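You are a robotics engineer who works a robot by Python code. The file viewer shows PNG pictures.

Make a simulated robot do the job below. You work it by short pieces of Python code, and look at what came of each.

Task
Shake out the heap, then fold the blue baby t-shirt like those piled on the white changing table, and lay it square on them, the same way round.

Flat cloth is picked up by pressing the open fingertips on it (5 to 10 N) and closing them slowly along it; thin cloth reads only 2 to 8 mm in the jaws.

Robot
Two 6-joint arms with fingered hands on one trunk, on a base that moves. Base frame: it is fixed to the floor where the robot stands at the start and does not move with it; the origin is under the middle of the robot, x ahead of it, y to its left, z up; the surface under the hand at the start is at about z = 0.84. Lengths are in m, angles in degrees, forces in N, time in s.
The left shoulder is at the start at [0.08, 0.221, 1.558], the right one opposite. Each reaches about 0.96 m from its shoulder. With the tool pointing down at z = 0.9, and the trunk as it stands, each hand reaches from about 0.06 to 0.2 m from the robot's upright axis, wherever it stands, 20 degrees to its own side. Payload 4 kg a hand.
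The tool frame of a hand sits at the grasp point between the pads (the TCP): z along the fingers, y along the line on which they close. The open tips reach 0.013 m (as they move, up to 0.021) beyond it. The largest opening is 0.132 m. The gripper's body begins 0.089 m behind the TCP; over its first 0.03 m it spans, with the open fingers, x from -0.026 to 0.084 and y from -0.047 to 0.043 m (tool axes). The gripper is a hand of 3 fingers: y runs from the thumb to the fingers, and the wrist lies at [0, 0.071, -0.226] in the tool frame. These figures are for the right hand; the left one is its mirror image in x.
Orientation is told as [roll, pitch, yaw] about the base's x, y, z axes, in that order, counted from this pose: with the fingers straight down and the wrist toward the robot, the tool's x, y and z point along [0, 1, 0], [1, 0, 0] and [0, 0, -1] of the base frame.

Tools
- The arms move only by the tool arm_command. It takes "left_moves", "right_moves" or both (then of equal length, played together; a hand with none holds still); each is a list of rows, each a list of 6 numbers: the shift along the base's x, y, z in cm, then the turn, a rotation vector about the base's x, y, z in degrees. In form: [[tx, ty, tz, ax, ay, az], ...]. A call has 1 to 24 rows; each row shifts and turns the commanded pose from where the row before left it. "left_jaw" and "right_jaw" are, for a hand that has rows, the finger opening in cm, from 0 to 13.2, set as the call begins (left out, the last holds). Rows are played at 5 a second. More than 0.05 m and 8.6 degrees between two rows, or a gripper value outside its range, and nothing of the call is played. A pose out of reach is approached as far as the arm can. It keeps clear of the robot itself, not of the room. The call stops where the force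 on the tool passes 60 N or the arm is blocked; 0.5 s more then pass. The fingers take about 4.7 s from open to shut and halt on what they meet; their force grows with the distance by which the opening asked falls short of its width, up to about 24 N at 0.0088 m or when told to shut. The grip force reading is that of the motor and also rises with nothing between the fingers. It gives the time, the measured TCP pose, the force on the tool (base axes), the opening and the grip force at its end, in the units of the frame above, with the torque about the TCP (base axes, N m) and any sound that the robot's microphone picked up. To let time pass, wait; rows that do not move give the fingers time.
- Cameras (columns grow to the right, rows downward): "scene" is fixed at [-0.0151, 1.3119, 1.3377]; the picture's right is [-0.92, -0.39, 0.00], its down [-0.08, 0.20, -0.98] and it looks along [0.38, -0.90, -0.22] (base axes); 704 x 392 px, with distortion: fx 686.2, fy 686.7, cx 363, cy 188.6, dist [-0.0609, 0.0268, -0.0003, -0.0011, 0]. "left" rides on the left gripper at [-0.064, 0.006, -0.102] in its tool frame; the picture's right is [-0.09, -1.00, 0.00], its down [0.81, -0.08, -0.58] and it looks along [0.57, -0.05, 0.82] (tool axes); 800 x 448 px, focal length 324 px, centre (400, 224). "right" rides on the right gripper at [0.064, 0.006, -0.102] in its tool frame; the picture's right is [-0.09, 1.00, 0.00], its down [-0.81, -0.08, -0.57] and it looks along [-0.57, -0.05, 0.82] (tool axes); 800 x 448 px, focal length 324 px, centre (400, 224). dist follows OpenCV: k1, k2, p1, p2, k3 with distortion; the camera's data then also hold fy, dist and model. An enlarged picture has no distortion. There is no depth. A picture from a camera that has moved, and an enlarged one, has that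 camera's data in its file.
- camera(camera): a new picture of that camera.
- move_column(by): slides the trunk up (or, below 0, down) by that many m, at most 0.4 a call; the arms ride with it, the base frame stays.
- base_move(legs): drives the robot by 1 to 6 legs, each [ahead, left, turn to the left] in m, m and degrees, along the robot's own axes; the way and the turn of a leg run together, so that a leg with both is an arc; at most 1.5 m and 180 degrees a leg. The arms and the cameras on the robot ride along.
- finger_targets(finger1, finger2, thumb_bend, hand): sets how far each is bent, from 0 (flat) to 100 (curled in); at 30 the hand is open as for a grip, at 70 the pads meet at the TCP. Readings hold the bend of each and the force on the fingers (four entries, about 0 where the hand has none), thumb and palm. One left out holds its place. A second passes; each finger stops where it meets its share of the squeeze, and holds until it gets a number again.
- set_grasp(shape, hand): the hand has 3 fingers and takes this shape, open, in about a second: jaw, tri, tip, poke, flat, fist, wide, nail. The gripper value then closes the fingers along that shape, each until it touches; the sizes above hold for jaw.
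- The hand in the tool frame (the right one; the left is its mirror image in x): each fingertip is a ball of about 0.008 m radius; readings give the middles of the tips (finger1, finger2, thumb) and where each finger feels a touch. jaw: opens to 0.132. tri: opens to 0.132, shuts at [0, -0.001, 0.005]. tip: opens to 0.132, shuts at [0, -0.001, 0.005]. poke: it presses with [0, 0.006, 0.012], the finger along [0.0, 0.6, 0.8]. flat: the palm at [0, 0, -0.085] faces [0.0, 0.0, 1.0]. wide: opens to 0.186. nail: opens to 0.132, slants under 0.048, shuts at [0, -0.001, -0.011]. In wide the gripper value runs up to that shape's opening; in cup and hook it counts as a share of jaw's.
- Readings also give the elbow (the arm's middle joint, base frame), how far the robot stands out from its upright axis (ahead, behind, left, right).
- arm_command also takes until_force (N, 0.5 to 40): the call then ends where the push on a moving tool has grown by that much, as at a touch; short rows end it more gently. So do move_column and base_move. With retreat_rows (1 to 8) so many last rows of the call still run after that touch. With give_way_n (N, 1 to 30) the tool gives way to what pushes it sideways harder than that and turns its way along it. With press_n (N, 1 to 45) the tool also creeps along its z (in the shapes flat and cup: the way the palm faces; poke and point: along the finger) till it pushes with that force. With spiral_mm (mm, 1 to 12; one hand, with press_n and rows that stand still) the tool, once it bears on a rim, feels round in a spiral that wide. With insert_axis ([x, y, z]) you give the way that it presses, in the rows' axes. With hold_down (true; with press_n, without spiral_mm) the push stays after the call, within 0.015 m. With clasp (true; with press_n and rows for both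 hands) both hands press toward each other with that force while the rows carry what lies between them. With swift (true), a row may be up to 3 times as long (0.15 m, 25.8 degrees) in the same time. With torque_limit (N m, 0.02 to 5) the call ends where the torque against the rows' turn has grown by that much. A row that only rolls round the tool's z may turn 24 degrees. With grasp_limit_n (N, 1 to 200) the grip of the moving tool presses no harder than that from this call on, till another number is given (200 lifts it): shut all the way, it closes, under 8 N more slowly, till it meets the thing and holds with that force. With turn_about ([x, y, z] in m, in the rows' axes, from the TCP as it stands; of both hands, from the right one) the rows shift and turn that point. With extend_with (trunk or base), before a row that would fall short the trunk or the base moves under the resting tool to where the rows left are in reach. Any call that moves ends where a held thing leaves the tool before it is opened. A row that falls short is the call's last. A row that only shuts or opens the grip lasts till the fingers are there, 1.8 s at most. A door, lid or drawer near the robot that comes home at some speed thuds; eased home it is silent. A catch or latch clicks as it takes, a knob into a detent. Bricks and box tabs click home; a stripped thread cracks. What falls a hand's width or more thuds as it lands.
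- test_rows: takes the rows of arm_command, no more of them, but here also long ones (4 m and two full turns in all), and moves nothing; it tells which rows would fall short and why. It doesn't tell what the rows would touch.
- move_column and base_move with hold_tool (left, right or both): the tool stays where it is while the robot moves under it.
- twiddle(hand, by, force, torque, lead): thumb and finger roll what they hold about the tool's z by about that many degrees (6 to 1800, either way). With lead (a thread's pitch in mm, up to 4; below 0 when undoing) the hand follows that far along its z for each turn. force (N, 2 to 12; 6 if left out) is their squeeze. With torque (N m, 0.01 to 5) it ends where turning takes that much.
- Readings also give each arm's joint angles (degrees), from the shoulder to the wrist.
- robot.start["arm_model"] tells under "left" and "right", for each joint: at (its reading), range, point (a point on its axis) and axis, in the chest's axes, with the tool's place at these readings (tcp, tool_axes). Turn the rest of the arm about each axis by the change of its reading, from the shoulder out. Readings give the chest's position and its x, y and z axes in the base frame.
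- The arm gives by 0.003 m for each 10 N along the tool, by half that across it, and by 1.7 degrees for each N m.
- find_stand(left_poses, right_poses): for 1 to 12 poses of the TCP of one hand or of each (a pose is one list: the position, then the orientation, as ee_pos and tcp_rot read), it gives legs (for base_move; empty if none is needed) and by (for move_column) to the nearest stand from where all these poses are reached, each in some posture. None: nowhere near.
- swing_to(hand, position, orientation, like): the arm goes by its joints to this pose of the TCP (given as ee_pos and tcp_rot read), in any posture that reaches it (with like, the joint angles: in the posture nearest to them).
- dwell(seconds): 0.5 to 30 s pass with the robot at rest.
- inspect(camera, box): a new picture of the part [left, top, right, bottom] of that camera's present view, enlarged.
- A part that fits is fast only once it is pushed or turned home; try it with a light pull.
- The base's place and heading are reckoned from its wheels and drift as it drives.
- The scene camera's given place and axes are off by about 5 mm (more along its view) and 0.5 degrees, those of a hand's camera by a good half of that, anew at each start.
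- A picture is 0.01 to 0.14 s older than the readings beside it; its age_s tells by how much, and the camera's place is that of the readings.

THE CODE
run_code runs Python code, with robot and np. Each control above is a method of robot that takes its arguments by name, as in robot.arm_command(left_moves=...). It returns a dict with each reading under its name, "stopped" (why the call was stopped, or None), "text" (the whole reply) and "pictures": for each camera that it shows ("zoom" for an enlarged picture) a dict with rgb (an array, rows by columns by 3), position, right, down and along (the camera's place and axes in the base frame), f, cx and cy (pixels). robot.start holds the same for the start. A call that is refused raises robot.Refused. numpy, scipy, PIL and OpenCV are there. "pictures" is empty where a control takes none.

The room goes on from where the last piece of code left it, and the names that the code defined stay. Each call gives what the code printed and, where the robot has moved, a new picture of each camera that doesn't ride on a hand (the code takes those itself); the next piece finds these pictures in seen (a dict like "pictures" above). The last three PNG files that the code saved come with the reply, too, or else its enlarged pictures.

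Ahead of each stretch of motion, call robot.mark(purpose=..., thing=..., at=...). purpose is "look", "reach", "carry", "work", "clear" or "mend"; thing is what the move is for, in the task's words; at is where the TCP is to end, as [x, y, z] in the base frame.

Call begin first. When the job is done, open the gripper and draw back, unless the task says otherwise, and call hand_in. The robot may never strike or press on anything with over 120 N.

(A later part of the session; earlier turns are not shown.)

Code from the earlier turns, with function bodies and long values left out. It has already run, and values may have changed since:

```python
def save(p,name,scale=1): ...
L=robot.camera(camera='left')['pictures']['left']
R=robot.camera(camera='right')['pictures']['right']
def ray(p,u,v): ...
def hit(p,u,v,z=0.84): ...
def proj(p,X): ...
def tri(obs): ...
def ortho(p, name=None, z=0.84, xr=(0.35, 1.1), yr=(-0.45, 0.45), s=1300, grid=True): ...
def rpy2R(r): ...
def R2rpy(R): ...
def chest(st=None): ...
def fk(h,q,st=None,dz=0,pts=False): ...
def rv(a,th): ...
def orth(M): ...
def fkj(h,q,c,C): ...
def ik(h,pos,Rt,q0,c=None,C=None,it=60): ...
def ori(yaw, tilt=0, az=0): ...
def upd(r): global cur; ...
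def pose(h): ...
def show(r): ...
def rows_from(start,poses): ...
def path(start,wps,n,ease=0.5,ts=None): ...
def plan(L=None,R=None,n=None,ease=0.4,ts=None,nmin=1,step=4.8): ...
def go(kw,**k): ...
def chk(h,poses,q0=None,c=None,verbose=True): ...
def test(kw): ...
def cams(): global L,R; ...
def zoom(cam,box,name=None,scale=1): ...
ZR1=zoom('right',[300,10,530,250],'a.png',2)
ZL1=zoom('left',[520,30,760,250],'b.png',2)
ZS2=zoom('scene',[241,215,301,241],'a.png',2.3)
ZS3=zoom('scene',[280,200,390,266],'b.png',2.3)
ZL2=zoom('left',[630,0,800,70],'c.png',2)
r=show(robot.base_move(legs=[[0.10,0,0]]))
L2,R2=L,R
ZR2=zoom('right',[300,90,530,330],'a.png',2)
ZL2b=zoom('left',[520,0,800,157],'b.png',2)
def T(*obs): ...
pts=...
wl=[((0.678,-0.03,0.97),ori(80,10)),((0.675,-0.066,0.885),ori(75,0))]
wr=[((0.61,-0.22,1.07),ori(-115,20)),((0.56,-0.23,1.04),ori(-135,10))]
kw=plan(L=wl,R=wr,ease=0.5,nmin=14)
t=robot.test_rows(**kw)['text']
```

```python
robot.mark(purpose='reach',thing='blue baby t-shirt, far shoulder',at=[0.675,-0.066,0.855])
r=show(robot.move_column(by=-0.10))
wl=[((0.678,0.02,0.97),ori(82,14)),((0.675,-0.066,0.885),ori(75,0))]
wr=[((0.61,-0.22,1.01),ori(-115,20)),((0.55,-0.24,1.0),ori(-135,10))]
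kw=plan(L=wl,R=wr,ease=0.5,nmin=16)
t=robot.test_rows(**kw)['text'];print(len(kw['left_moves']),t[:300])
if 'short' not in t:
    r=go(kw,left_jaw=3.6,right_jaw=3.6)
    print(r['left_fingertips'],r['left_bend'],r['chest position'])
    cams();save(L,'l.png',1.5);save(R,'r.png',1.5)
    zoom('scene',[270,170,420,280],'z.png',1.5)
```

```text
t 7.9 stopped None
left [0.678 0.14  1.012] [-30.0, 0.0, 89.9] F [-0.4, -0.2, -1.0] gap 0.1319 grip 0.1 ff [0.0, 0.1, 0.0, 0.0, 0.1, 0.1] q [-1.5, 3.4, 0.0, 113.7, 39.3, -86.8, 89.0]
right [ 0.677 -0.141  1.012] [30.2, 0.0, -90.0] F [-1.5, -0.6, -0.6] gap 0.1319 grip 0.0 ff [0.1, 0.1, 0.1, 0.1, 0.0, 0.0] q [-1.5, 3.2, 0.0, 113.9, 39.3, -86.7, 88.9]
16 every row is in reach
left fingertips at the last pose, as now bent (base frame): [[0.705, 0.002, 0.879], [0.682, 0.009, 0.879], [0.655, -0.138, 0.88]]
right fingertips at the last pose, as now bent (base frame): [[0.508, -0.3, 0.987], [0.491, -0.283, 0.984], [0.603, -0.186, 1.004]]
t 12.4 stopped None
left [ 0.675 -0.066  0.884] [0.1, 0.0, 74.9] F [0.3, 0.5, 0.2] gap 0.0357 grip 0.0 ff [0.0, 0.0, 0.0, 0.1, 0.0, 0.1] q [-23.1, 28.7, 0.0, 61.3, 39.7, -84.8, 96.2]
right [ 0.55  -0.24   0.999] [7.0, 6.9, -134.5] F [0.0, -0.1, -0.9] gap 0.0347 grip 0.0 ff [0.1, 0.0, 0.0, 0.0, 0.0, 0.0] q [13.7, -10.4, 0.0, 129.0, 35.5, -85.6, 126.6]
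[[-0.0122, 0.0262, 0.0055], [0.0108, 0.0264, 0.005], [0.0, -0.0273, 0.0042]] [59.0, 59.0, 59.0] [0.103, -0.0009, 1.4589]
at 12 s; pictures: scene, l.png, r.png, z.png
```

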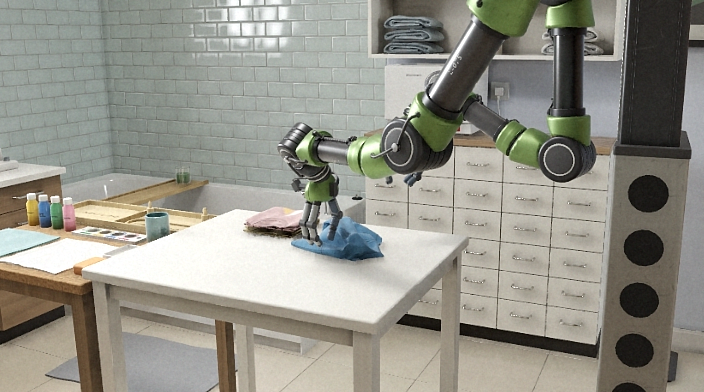

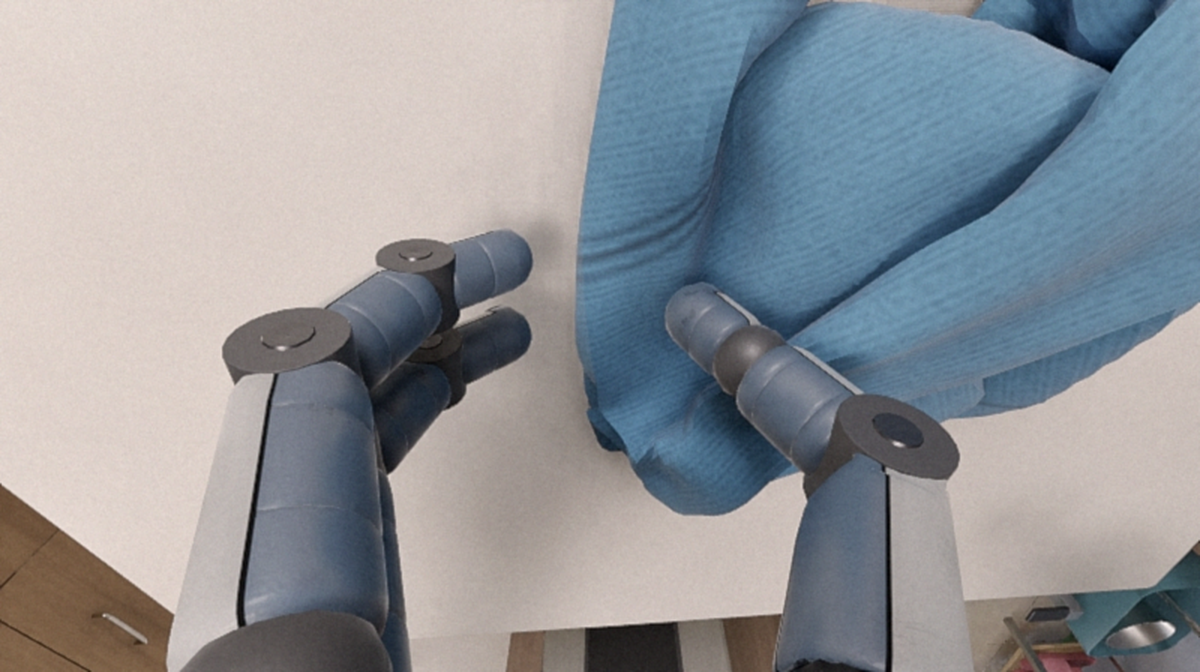

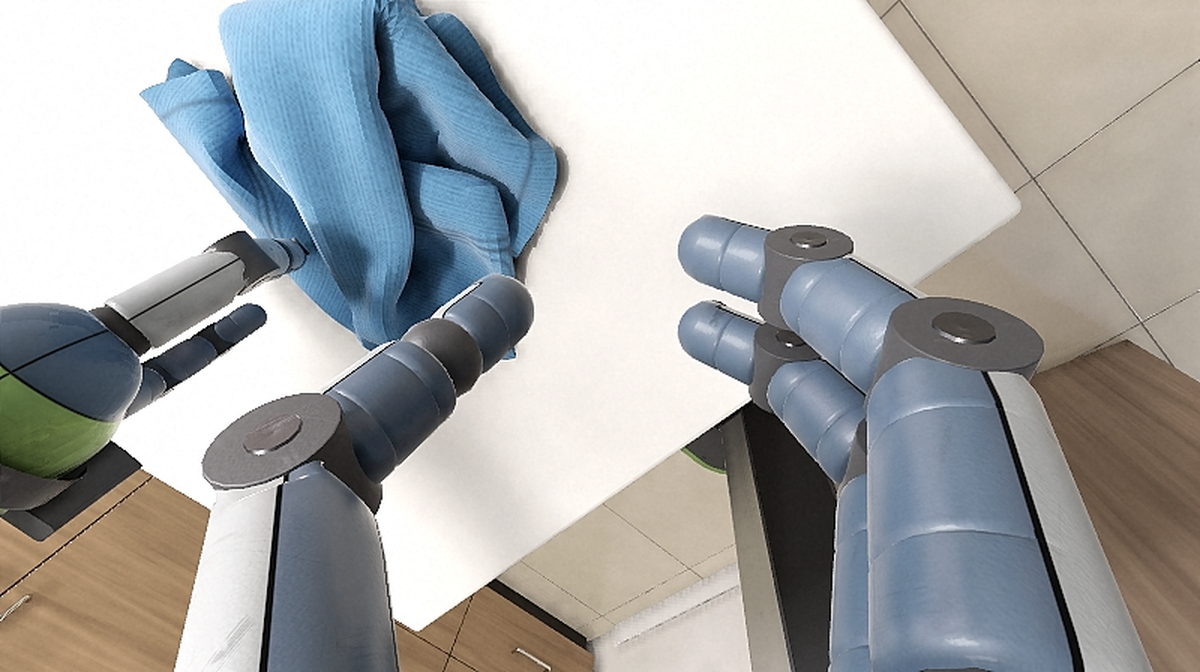

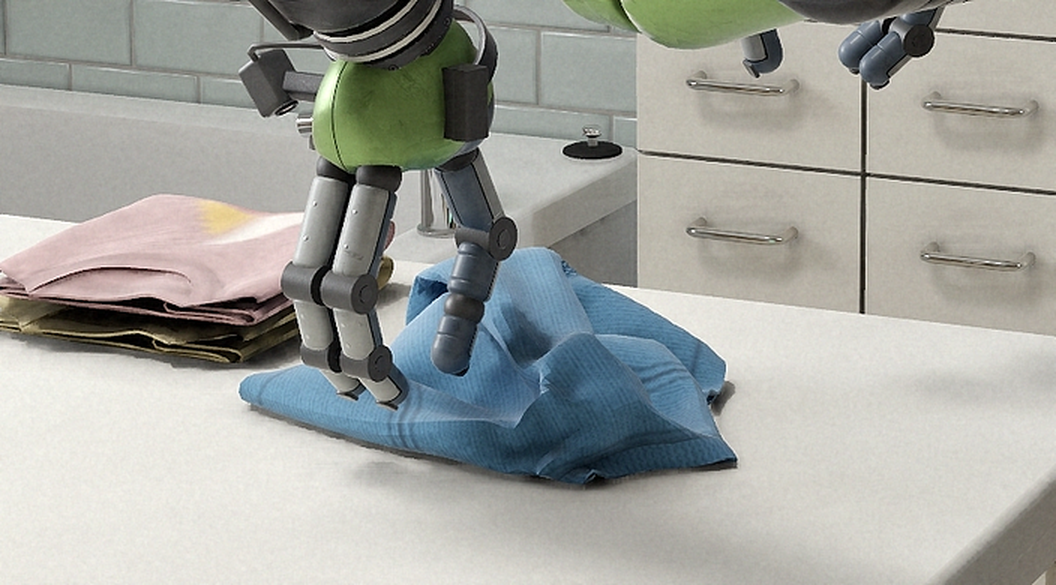

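```python
r=go(dict(left_moves=[[0,0,-0.5,0,0,0]]*9),until_force=4)
print(r['text'][:600])
r=go(dict(left_moves=[[0,0,0,0,0,0]]*3),press_n=6)
r=go(dict(left_moves=[[0,0,0,0,0,0]]*9),press_n=6,left_jaw=0)
print(r['text'])
cams();save(L,'l.png',1.5);zoom('right',[40,20,400,260],'r.png',1.6)
zoom('scene',[280,205,390,266],'z.png',1.5);
```

```text
t 14.5 stopped stopped in row 8 (left hand): the force on the tool changed by as much as was asked; the commanded pose now lies on the row's line, as far along as the tool got
left [ 0.675 -0.067  0.858] [0.1, 0.2, 74.9] F [-0.4, 0.1, 2.2] gap 0.0352 grip 0.1 ff [0.0, 0.1, 0.1, 0.0, 0.0, 0.0] q [-23.1, 29.7, 0.0, 55.3, 40.3, -81.0, 92.8]
right [ 0.551 -0.24   0.999] [7.0, 6.9, -134.5] F [-0.5, 0.3, -0.5] gap 0.0347 grip 0.1 ff [0.0, 0.0, 0.0, 0.1, 0.1, 0.1] q [13.6, -10.3, 0.0, 128.9, 35.5, -85.6, 126.6]
clock: 14.5
left_ee_pos: [0.6751, -0.0665, 0.8575]
left_tcp_rot: [0.1, 0.2, 74.9]
left_force: [-0.4, 0.1, 2.2]
left_ft_torque: [0.0, 0.02, -0.03]
left_finger_gap: 0.0352
left_grasp_force: 0.1
left_shape: jaw
left_bend: [59.0, 59.0, 60.0]
left_finger forces: [0.0, 0.1, 0.1, 0.0, 0.0, 0.0]
left_fingertips: [[-0.0122, 0.0262, 0.0055], [0.0108, 0.0264, 0.005], [0.0, -0.0273, 0.0042]]
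left_joint angles: [-23.1, 29.7, 0.0, 55.3, 40.3, -81.0, 92.8]
left_elbow: [0.381, 0.135, 1.152]
right_ee_pos: [0.5506, -0.2397, 0.9987]
right_tcp_rot: [7.0, 6.9, -134.5]
right_force: [-0.5, 0.3, -0.5]
right_ft_torque
t 15.2 stopped None
left [ 0.675 -0.066  0.857] [0.0, 0.2, 74.9] F [-0.5, 0.6, 4.3] gap 0.0366 grip 0.1 ff [0.0, 0.0, 0.0, 0.0, 0.0, 0.1] q [-23.0, 29.8, 0.0, 55.0, 40.4, -80.8, 92.6]
right [ 0.55  -0.24   0.999] [7.0, 6.9, -134.5] F [-0.3, -0.2, -0.7] gap 0.0347 grip 0.0 ff [0.0, 0.1, 0.1, 0.0, 0.0, 0.0] q [13.7, -10.4, 0.0, 128.9, 35.5, -85.6, 126.6]
t 19.1 stopped None
left [ 0.675 -0.067  0.857] [0.0, 0.2, 74.9] F [-0.2, -0.1, 6.1] gap 0.0 grip 24.0 ff [0.1, 0.0, 0.0, 0.1, 0.1, 0.0] q [-23.1, 29.8, 0.0, 54.9, 40.4, -80.7, 92.6]
right [ 0.55  -0.24   0.999] [7.0, 6.9, -134.5] F [-0.3, -0.1, -0.4] gap 0.0347 grip 0.0 ff [0.0, 0.0, 0.0, 0.0, 0.0, 0.0] q [13.6, -10.3, 0.0, 128.9, 35.5, -85.6, 126.6]
clock: 19.1
left_ee_pos: [0.6751, -0.0668, 0.8565]
left_tcp_rot: [0.0, 0.2, 74.9]
left_force: [-0.2, -0.1, 6.1]
left_mean force: [-0.22, -1.03, 5.26]
left_ft_torque: [-0.05, 0.02, -0.02]
left_finger_gap: 0.0
left_grasp_force: 24.0
left_shape: jaw
left_bend: [71.0, 72.0, 68.0]
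left_finger forces: [0.1, 0.0, 0.0, 0.1, 0.1, 0.0]
left_fingertips: [[-0.0117, 0.0041, 0.0054], [0.0116, 0.003, 0.0055], [0.0001, -0.0113, 0.0026]]
left_joint angles: [-23.1, 29.8, 0.0, 54.9, 40.4, -80.7, 92.6]
left_elbow: [0.382, 0.135, 1.152]
right_ee_pos: [0.5499, -0.2398, 0.999]
right_tcp_rot: [7.0, 6.9, -134.5]
right_force: [-0.3, -0.1, -0.4]
right_mean force: [-0.32, -0.07, -0.53]
right_ft_torque: [0.03, -0.09, 0.0]
right_finger_gap: 0.0347
right_grasp_force: 0.0
right_shape: jaw
right_bend: [59.0, 59.0, 60.0]
right_finger forces: [0.0, 0.0, 0.0, 0.0, 0.0, 0.0]
right_fingertips: [[0.0117, 0.0262, 0.0045], [-0.0128, 0.0257, 0.0046], [-0.0004, -0.0269, 0.0044]]
right_joint angles: [13.6, -10.3, 0.0, 128.9, 35.5, -85.6, 126.6]
right_elbow: [0.151, -0.214, 1.083]
left joints allow a turn about the tool's z of: [50.0, -70.0]
trunk travel left (down, up): [-0.712, 0.128]
robot x, y, heading: [0.0981, 0.0012, -0.1]
stands out: [0.66, 0.29, 0.31, 0.35]
chest position: [0.1022, -0.0009, 1.4589]
chest axes: [[1.0, -0.0003, -0.0016], [0.0003, 1.0, 0.0007], [0.0016, -0.0007, 1.0]]
at 19 s; pictures: scene, l.png, r.png, z.png
```

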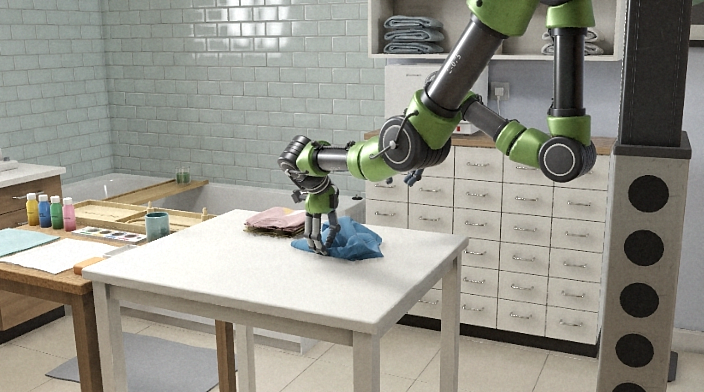

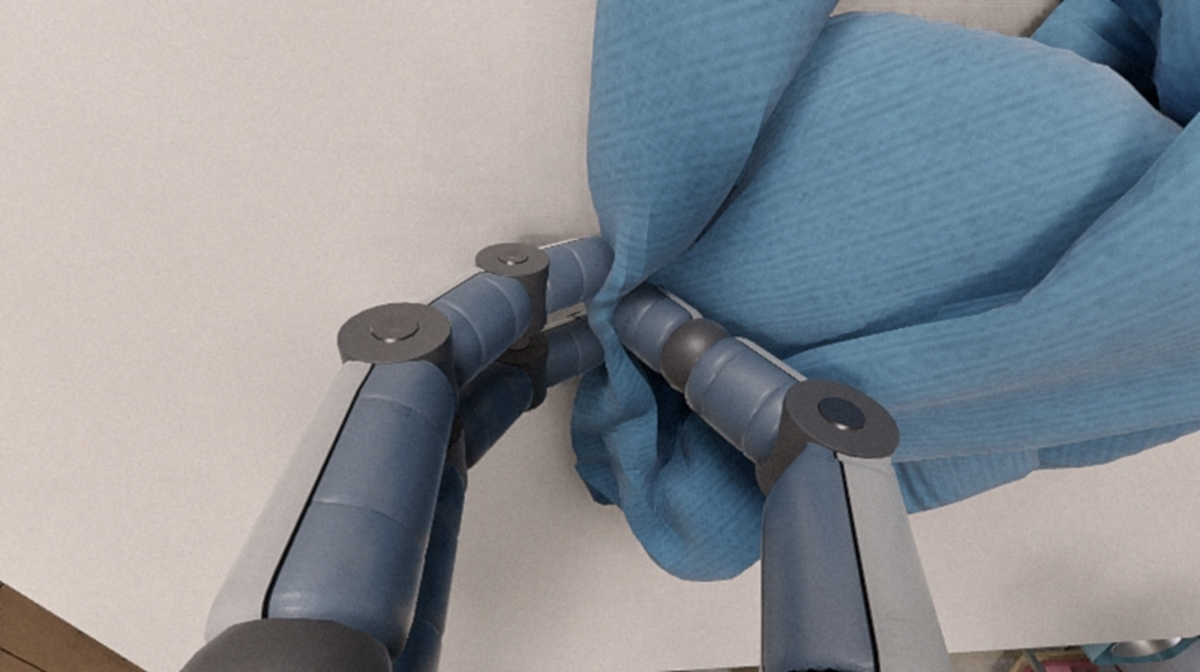

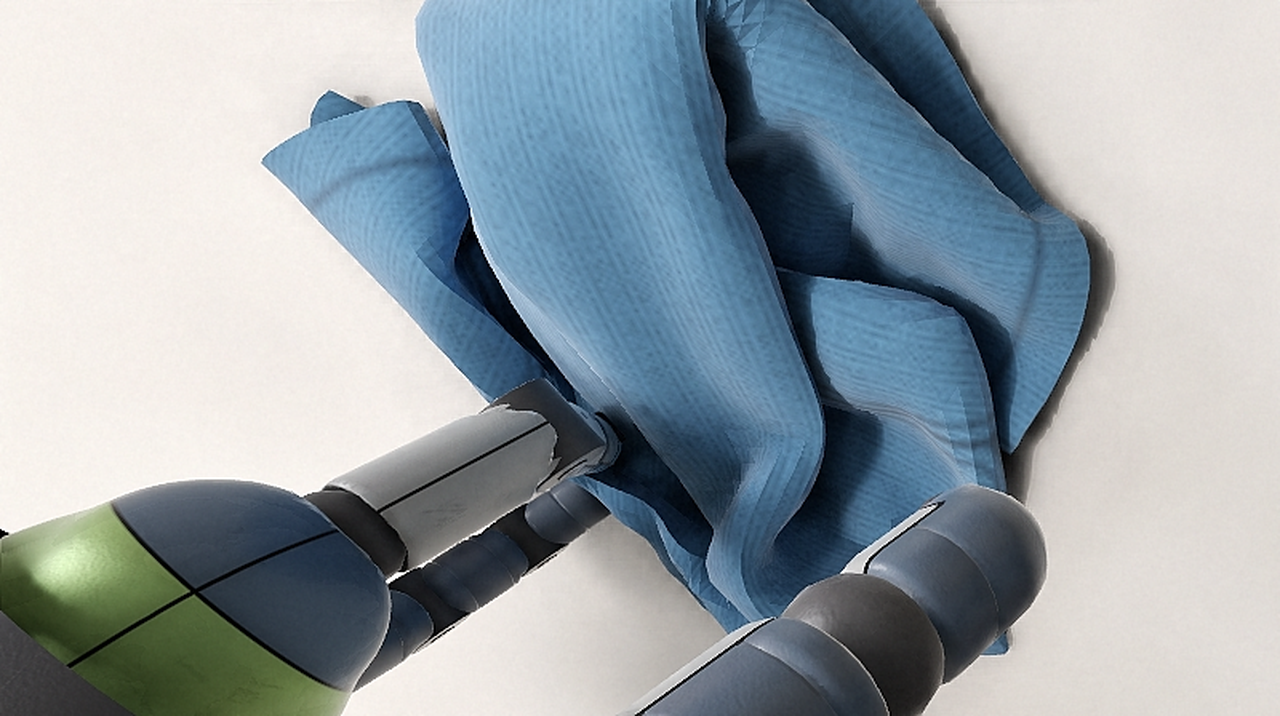

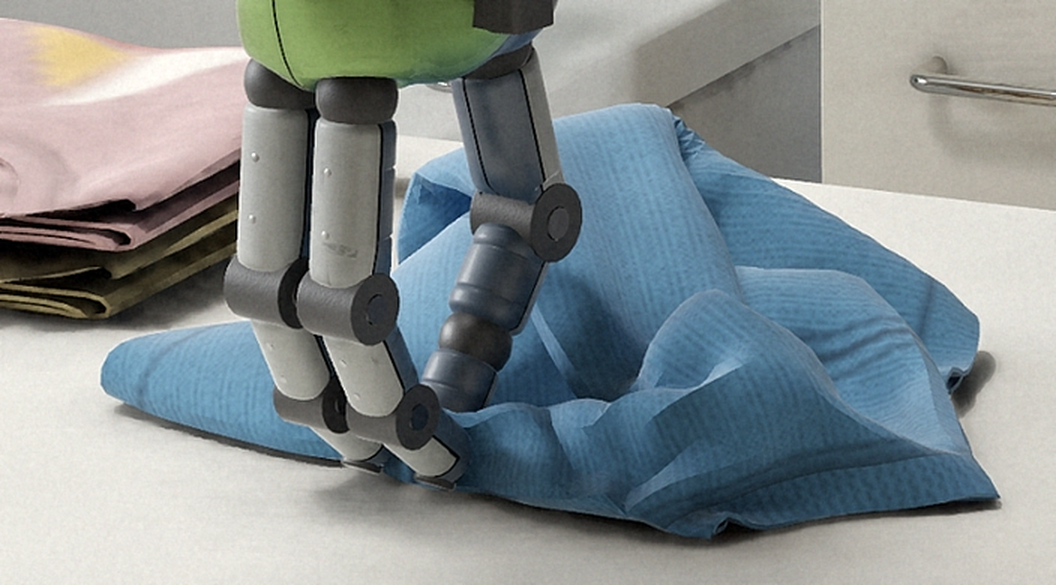

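```python
robot.mark(purpose='work',thing='blue baby t-shirt: draw the shoulder out of the heap',at=[0.45,0.13,0.91])
wl=[((0.672,-0.045,0.895),ori(80,0)),((0.64,0.03,0.915),ori(105,0)),((0.56,0.095,0.915),ori(130,0)),((0.45,0.13,0.91),ori(150,0))]
kw=plan(L=wl,ease=0.4,nmin=15)
t=robot.test_rows(**kw)['text'];print(len(kw['left_moves']),t[:300])
if 'short' not in t:
    r=go(kw)
    cams();save(L,'l.png',1.5);save(R,'r.png',1.5)
    zoom('scene',[280,190,440,290],'z.png',1.8)
```

```text
15 every row is in reach
left fingertips at the last pose, as now bent (base frame): [[0.452, 0.143, 0.902], [0.441, 0.122, 0.902], [0.459, 0.125, 0.904]]
t 22.8 stopped None
left [0.45  0.132 0.907] [0.2, -0.2, 150.0] F [0.7, 0.0, -0.2] gap 0.0 grip 24.2 ff [0.0, 0.0, 0.0, 0.0, 0.1, 0.1] q [-14.4, -25.6, 0.0, 126.8, 11.3, -62.9, 162.7]
right [ 0.55  -0.239  0.999] [7.0, 6.9, -134.5] F [-0.2, -0.4, -0.6] gap 0.0347 grip 0.1 ff [0.0, 0.1, 0.0, 0.0, 0.0, 0.0] q [13.6, -10.2, 0.0, 128.7, 35.4, -85.6, 126.6]
at 25 s; pictures: scene, l.png, r.png, z.png
```

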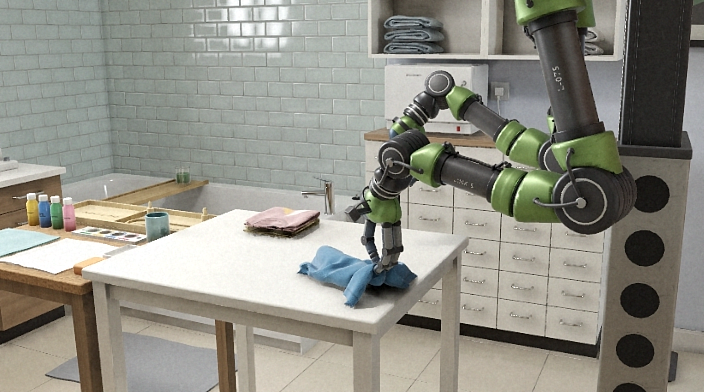

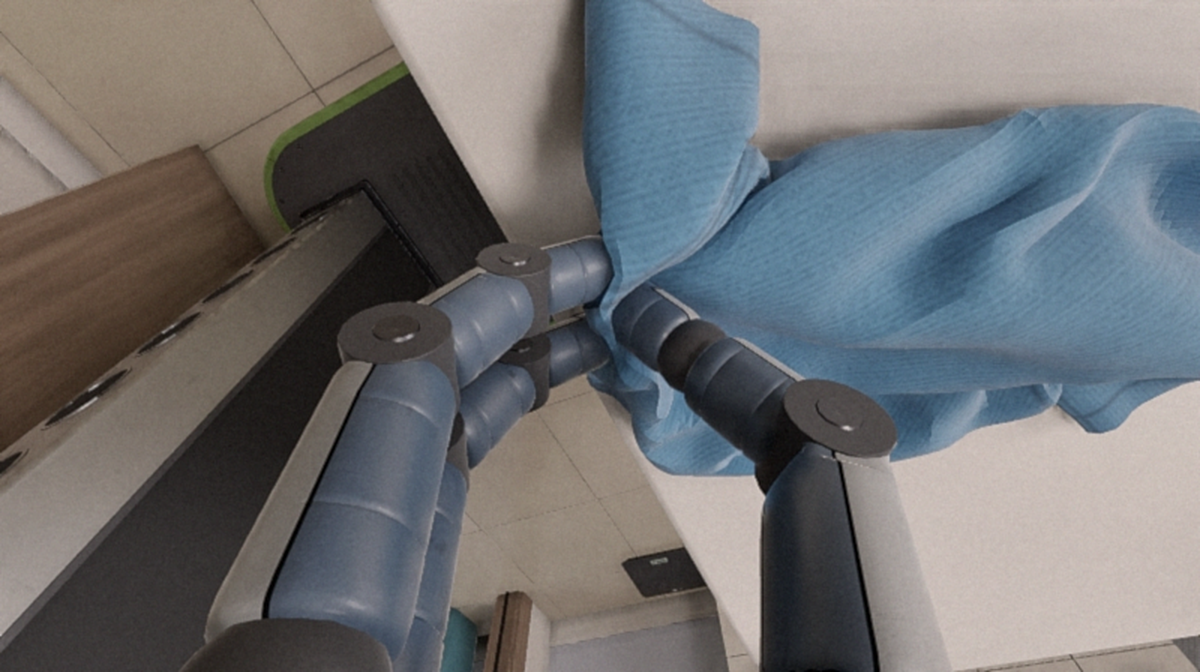

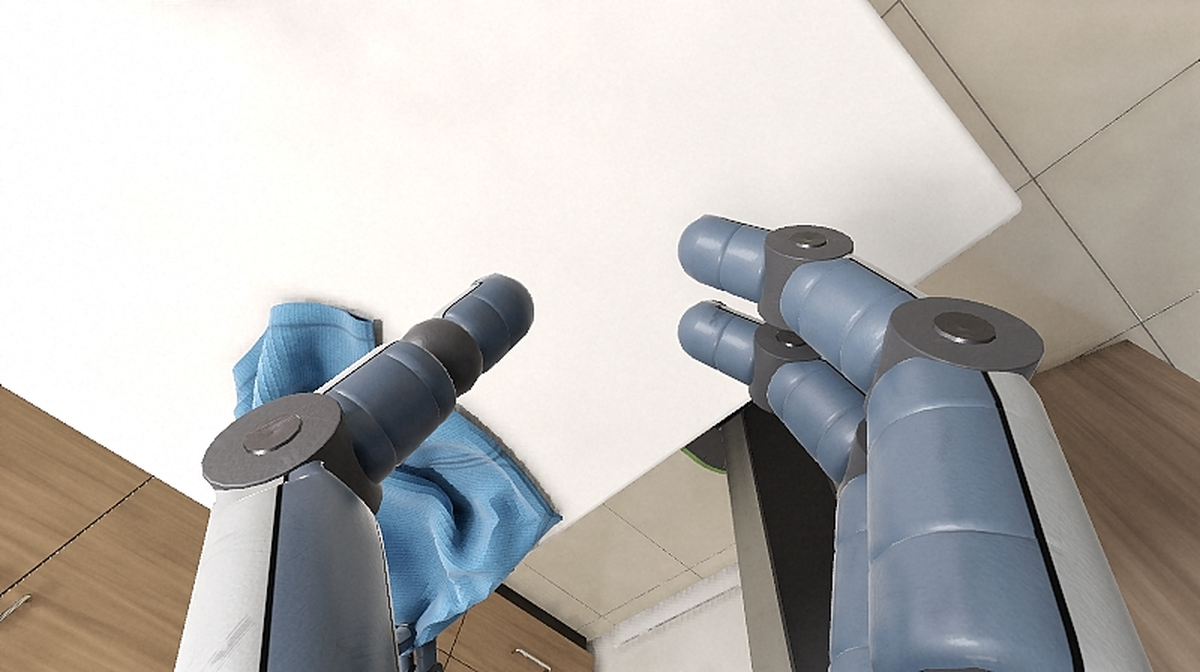

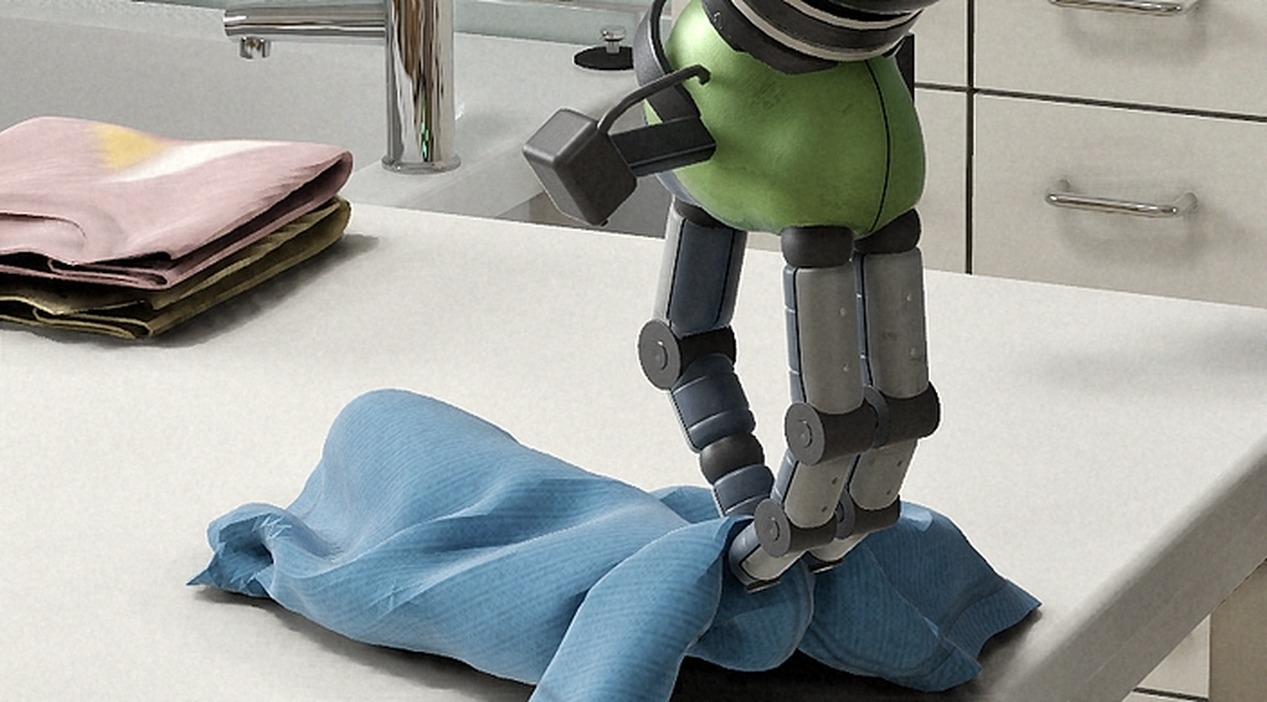

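```python
ZR3=zoom('right',[140,185,400,440],'a.png',2)
ZS4=zoom('scene',[290,235,425,312],'b.png',2.2)
ortho(R,'c.png',z=0.845,xr=(0.36,0.76),yr=(-0.2,0.25),s=2000);
```

```text
at 25 s; pictures: a.png, b.png, c.png
```

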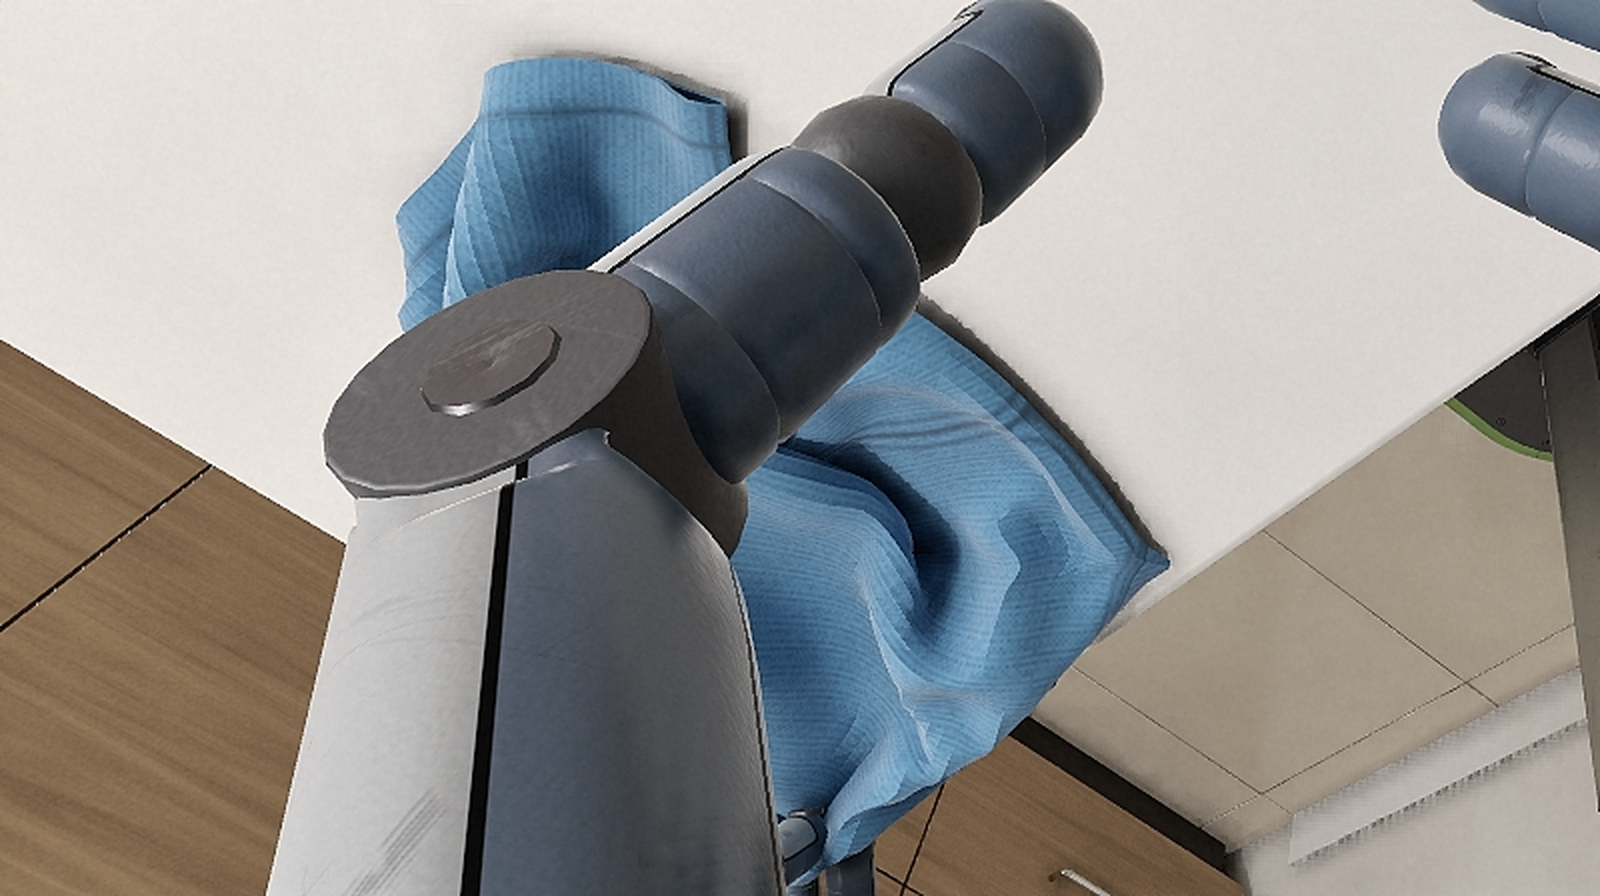

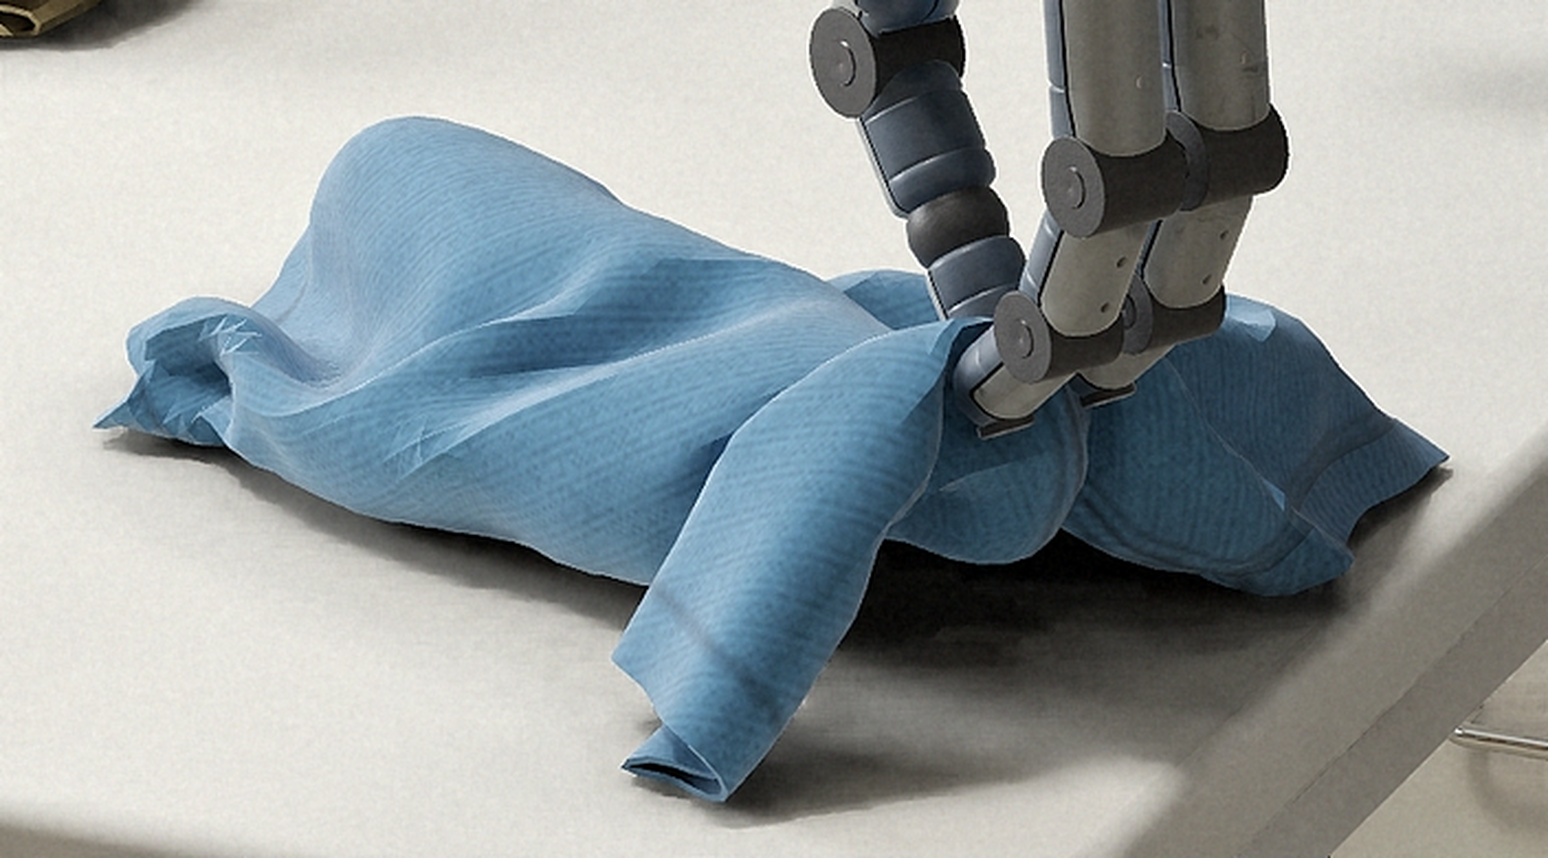

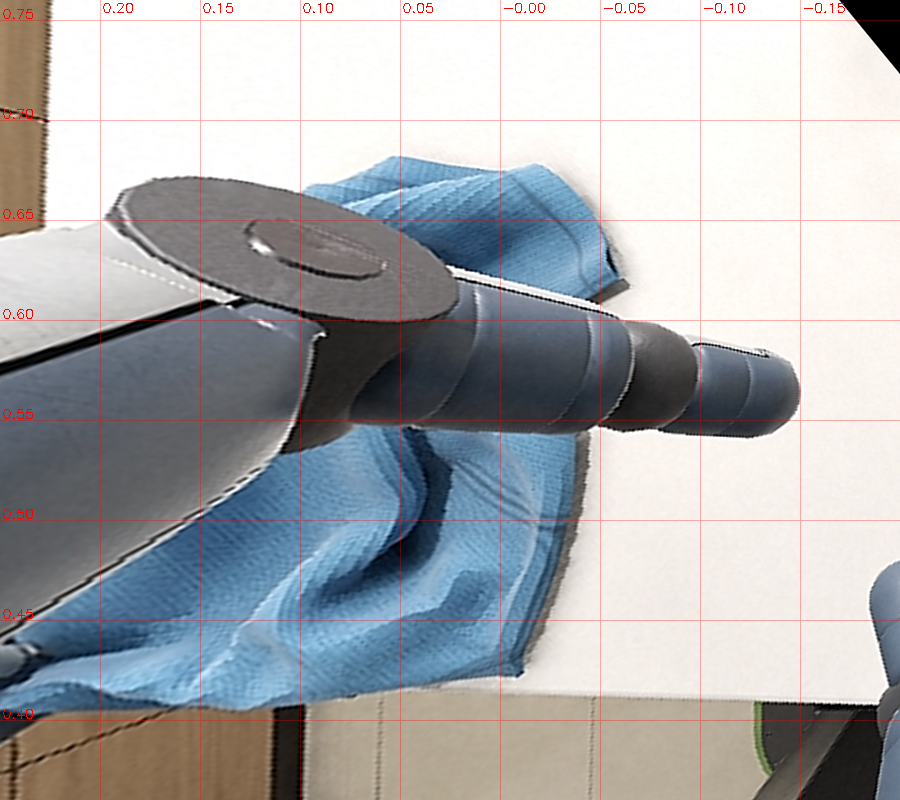

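```python
robot.mark(purpose='reach',thing='blue baby t-shirt, second shoulder',at=[0.499,-0.029,0.855])
wr=[((0.515,-0.08,0.95),ori(-112,3)),((0.499,-0.029,0.89),ori(-103,0))]
kw=plan(R=wr,ease=0.6,nmin=9)
t=robot.test_rows(**kw)['text'];print(len(kw['right_moves']),t[:300])
if 'short' not in t:
    r=go(kw)
    cams();save(L,'l.png',1.5);save(R,'r.png',1.5)
    ortho(R,'c.png',z=0.848,xr=(0.38,0.62),yr=(-0.13,0.13),s=3400)
```

```text
9 every row is in reach
right fingertips at the last pose, as now bent (base frame): [[0.505, -0.058, 0.885], [0.482, -0.052, 0.885], [0.505, -0.003, 0.886]]
t 28.4 stopped None
left [0.45  0.132 0.907] [0.2, -0.2, 149.9] F [0.5, 0.2, 0.1] gap 0.0 grip 23.9 ff [0.0, 0.0, 0.1, 0.1, 0.0, 0.0] q [-14.4, -25.5, 0.0, 126.8, 11.3, -63.0, 162.7]
right [ 0.499 -0.03   0.89 ] [-0.1, 0.0, -103.0] F [0.0, -0.1, -0.2] gap 0.0347 grip 0.1 ff [0.0, 0.1, 0.0, 0.1, 0.0, 0.0] q [-22.0, -8.3, 0.0, 110.3, 32.6, -78.4, 125.1]
at 28 s; pictures: scene, l.png, r.png, c.png
```

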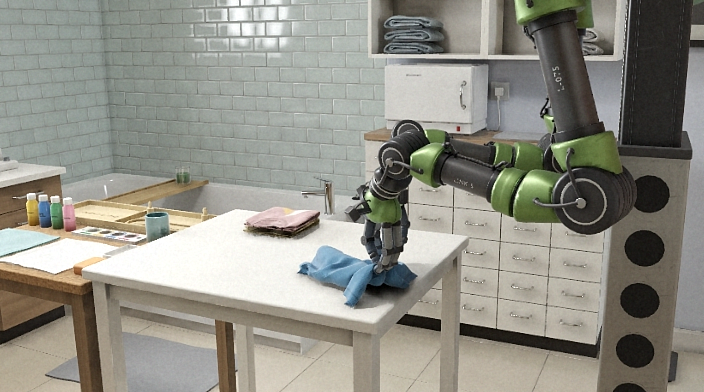

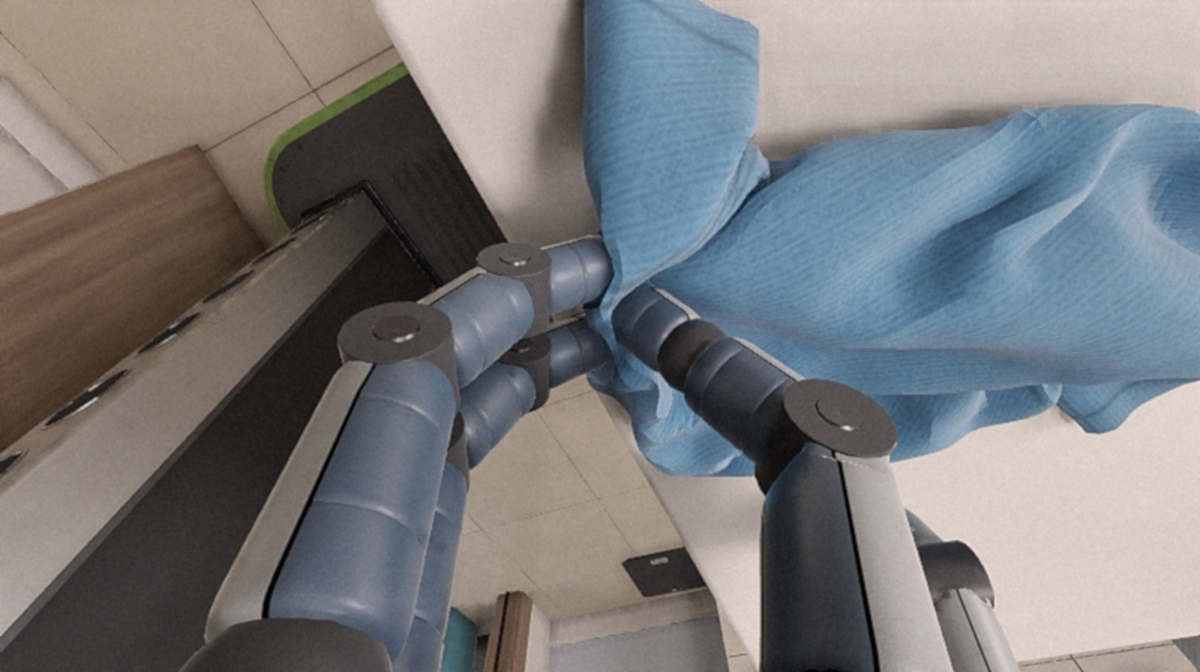

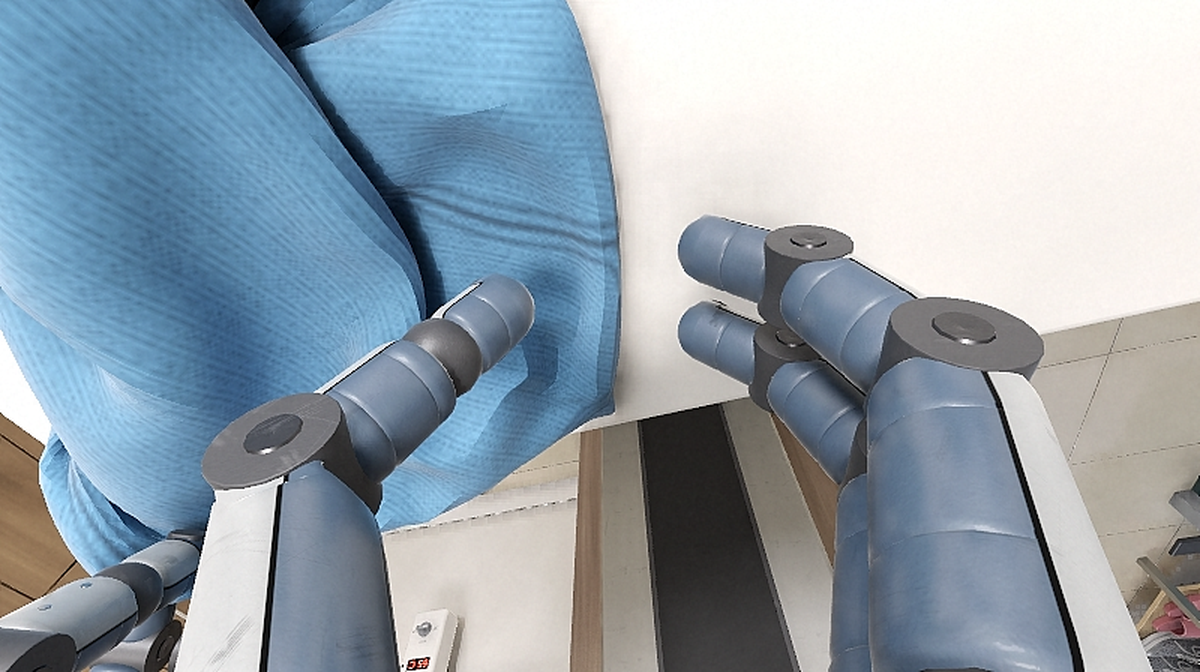

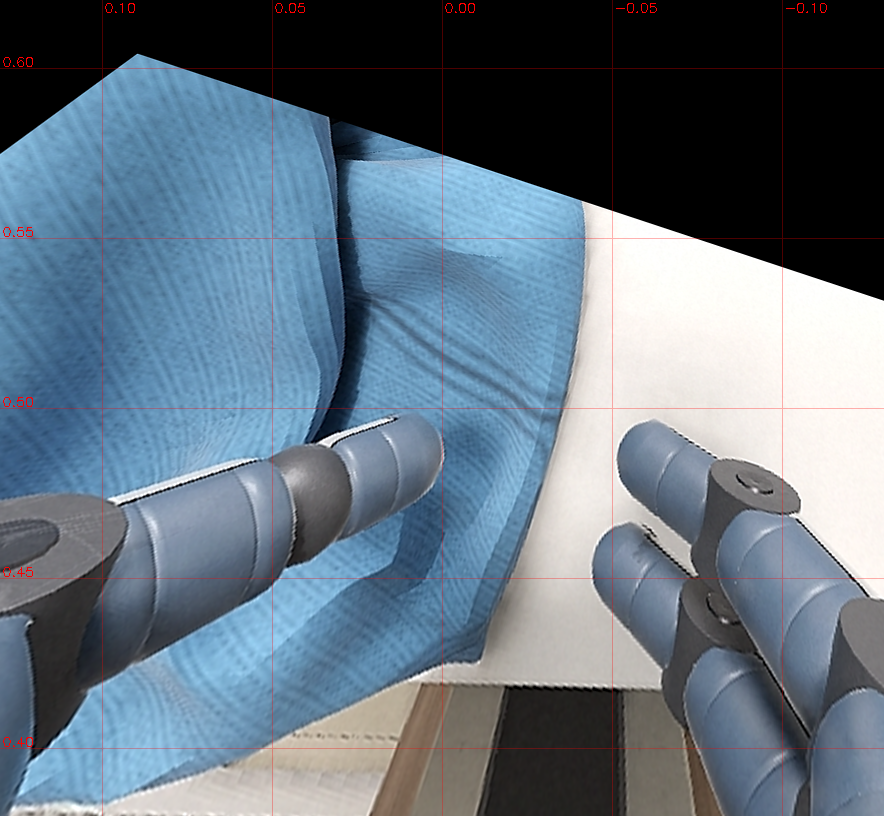

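```python
def pinch(hands,down=3.0,press=6,nclose=7,step=0.5):
    n=int(np.ceil(down/step))
    r=go({h+'_moves':[[0,0,-step,0,0,0]]*n for h in hands},until_force=4)
    r=go({h+'_moves':[[0,0,0,0,0,0]]*2 for h in hands},press_n=press)
    r=go({h+'_moves':[[0,0,0,0,0,0]]*nclose for h in hands},press_n=press,**{h+'_jaw':0 for h in hands})
    for h in hands: print(h,r[h+'_fingertips'])
    return r
r=pinch(['right'],down=4.5)
cams();save(R,'r.png',1.5)
```

```text
t 30.7 stopped stopped in row 9 (right hand): the force on the tool changed by as much as was asked; the commanded pose now lies on the row's line, as far along as the tool got
left [0.45  0.132 0.907] [0.2, -0.2, 149.9] F [0.8, -0.3, 0.1] gap 0.0 grip 23.0 ff [0.0, 0.0, 0.0, 0.0, 0.0, 0.0] q [-14.4, -25.5, 0.0, 126.8, 11.3, -63.0, 162.7]
right [ 0.499 -0.03   0.856] [-0.1, 0.1, -103.0] F [0.0, 0.0, 0.8] gap 0.0357 grip 0.1 ff [0.1, 0.0, 0.0, 0.0, 0.0, 0.0] q [-21.9, -8.5, 0.0, 104.8, 33.5, -73.6, 121.8]
t 31.4 stopped None
left [0.449 0.132 0.908] [0.2, -0.2, 149.9] F [0.6, 0.1, -0.2] gap 0.0 grip 23.7 ff [0.0, 0.0, 0.0, 0.0, 0.1, 0.1] q [-14.4, -25.5, 0.0, 126.8, 11.3, -63.0, 162.7]
right [ 0.499 -0.029  0.855] [0.0, 0.3, -103.0] F [-0.5, 0.3, 5.8] gap 0.0362 grip 0.1 ff [0.1, 0.1, 0.0, 0.0, 0.0, 0.0] q [-21.8, -8.5, 0.0, 104.5, 33.7, -73.3, 121.5]
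t 34.9 stopped None
left [0.449 0.132 0.908] [0.2, -0.2, 149.9] F [0.9, -0.1, 0.0] gap 0.0 grip 24.1 ff [0.0, 0.0, 0.0, 0.2, 0.0, 0.0] q [-14.4, -25.5, 0.0, 126.8, 11.3, -63.0, 162.7]
right [ 0.5   -0.029  0.855] [0.1, 0.3, -103.0] F [0.9, 0.6, 5.3] gap 0.0 grip 24.1 ff [0.1, 0.0, 0.1, 0.1, 0.0, 0.1] q [-21.9, -8.5, 0.0, 104.5, 33.6, -73.2, 121.6]
right [[0.012, 0.0015, 0.0048], [-0.0127, 0.0033, 0.0062], [0.0003, -0.0076, 0.0033]]
at 35 s; pictures: scene, r.png
```

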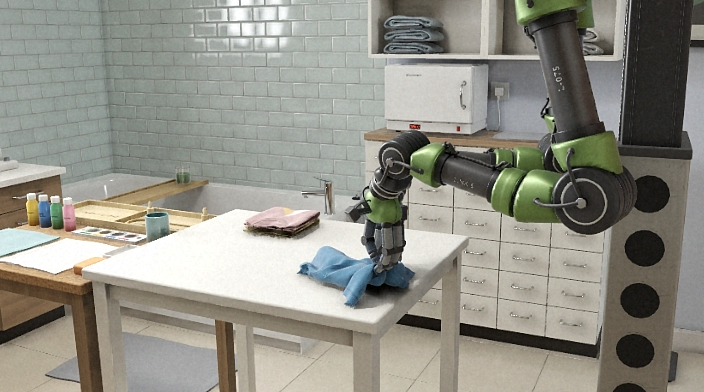

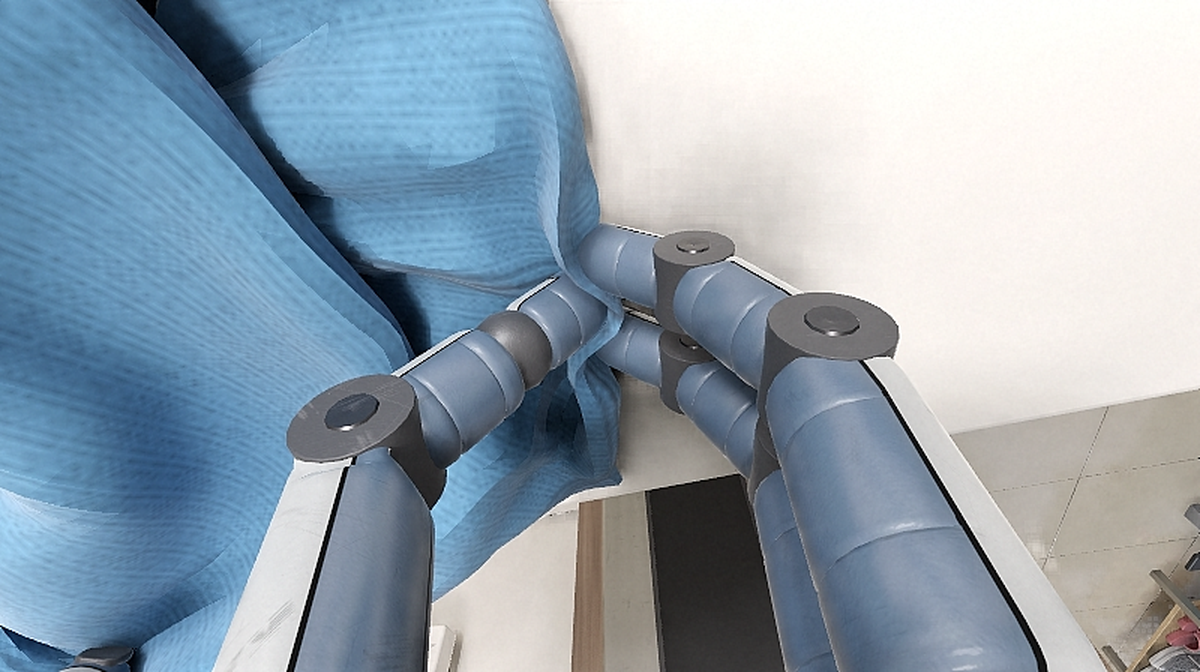

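```python
yc=0.015
wl=[((0.48,0.135,0.97),ori(150,5)),((0.56,yc+0.115,1.12),ori(150,20)),((0.66,yc+0.112,1.27),ori(150,35))]
wr=[((0.50,-0.06,0.95),ori(-120,5)),((0.56,yc-0.105,1.12),ori(-142,20)),((0.66,yc-0.112,1.27),ori(-150,35))]
kw=plan(L=wl,R=wr,ease=0.4,nmin=16)
test(kw)
o=chk('left',path(pose('left'),wl,8));o=chk('right',path(pose('right'),wr,8))
```

```text
16 rows: every row is in reach
left
[[-13.3 -23.5 130.   11.3 -66.  162.1   0. ]
 [-12.7 -20.8 134.7  10.6 -69.8 162.    0. ]
 [-12.7 -16.2 139.4   9.6 -73.9 162.1   0. ]
 [-12.7  -9.5 143.    8.6 -78.5 162.1   0. ]
 [-12.3  -1.4 144.4   8.1 -82.8 161.5   0. ]
 [-11.8   6.8 144.    8.1 -85.7 160.7   0. ]
 [-11.3  13.4 142.5   8.2 -86.9 159.9   0. ]
 [-10.9  17.8 140.8   8.4 -87.  159.3   0. ]]
right
[[-20.7 -10.3 111.7  30.6 -73.8 128.    0. ]
 [-20.2 -12.6 121.8  25.  -74.8 138.    0. ]
 [-19.4 -13.2 132.1  19.6 -76.2 146.2   0. ]
 [-18.4  -8.8 139.1  13.5 -79.3 153.9   0. ]
 [-18.4  -1.5 142.8   7.5 -83.1 159.6   0. ]
 [-17.3   6.6 143.3   5.9 -86.  160.4   0. ]
 [-16.5  13.7 141.7   4.6 -86.8 160.9   0. ]
 [-16.1  18.5 139.6   3.5 -86.2 161.1   0. ]]
at 35 s; pictures: scene
```

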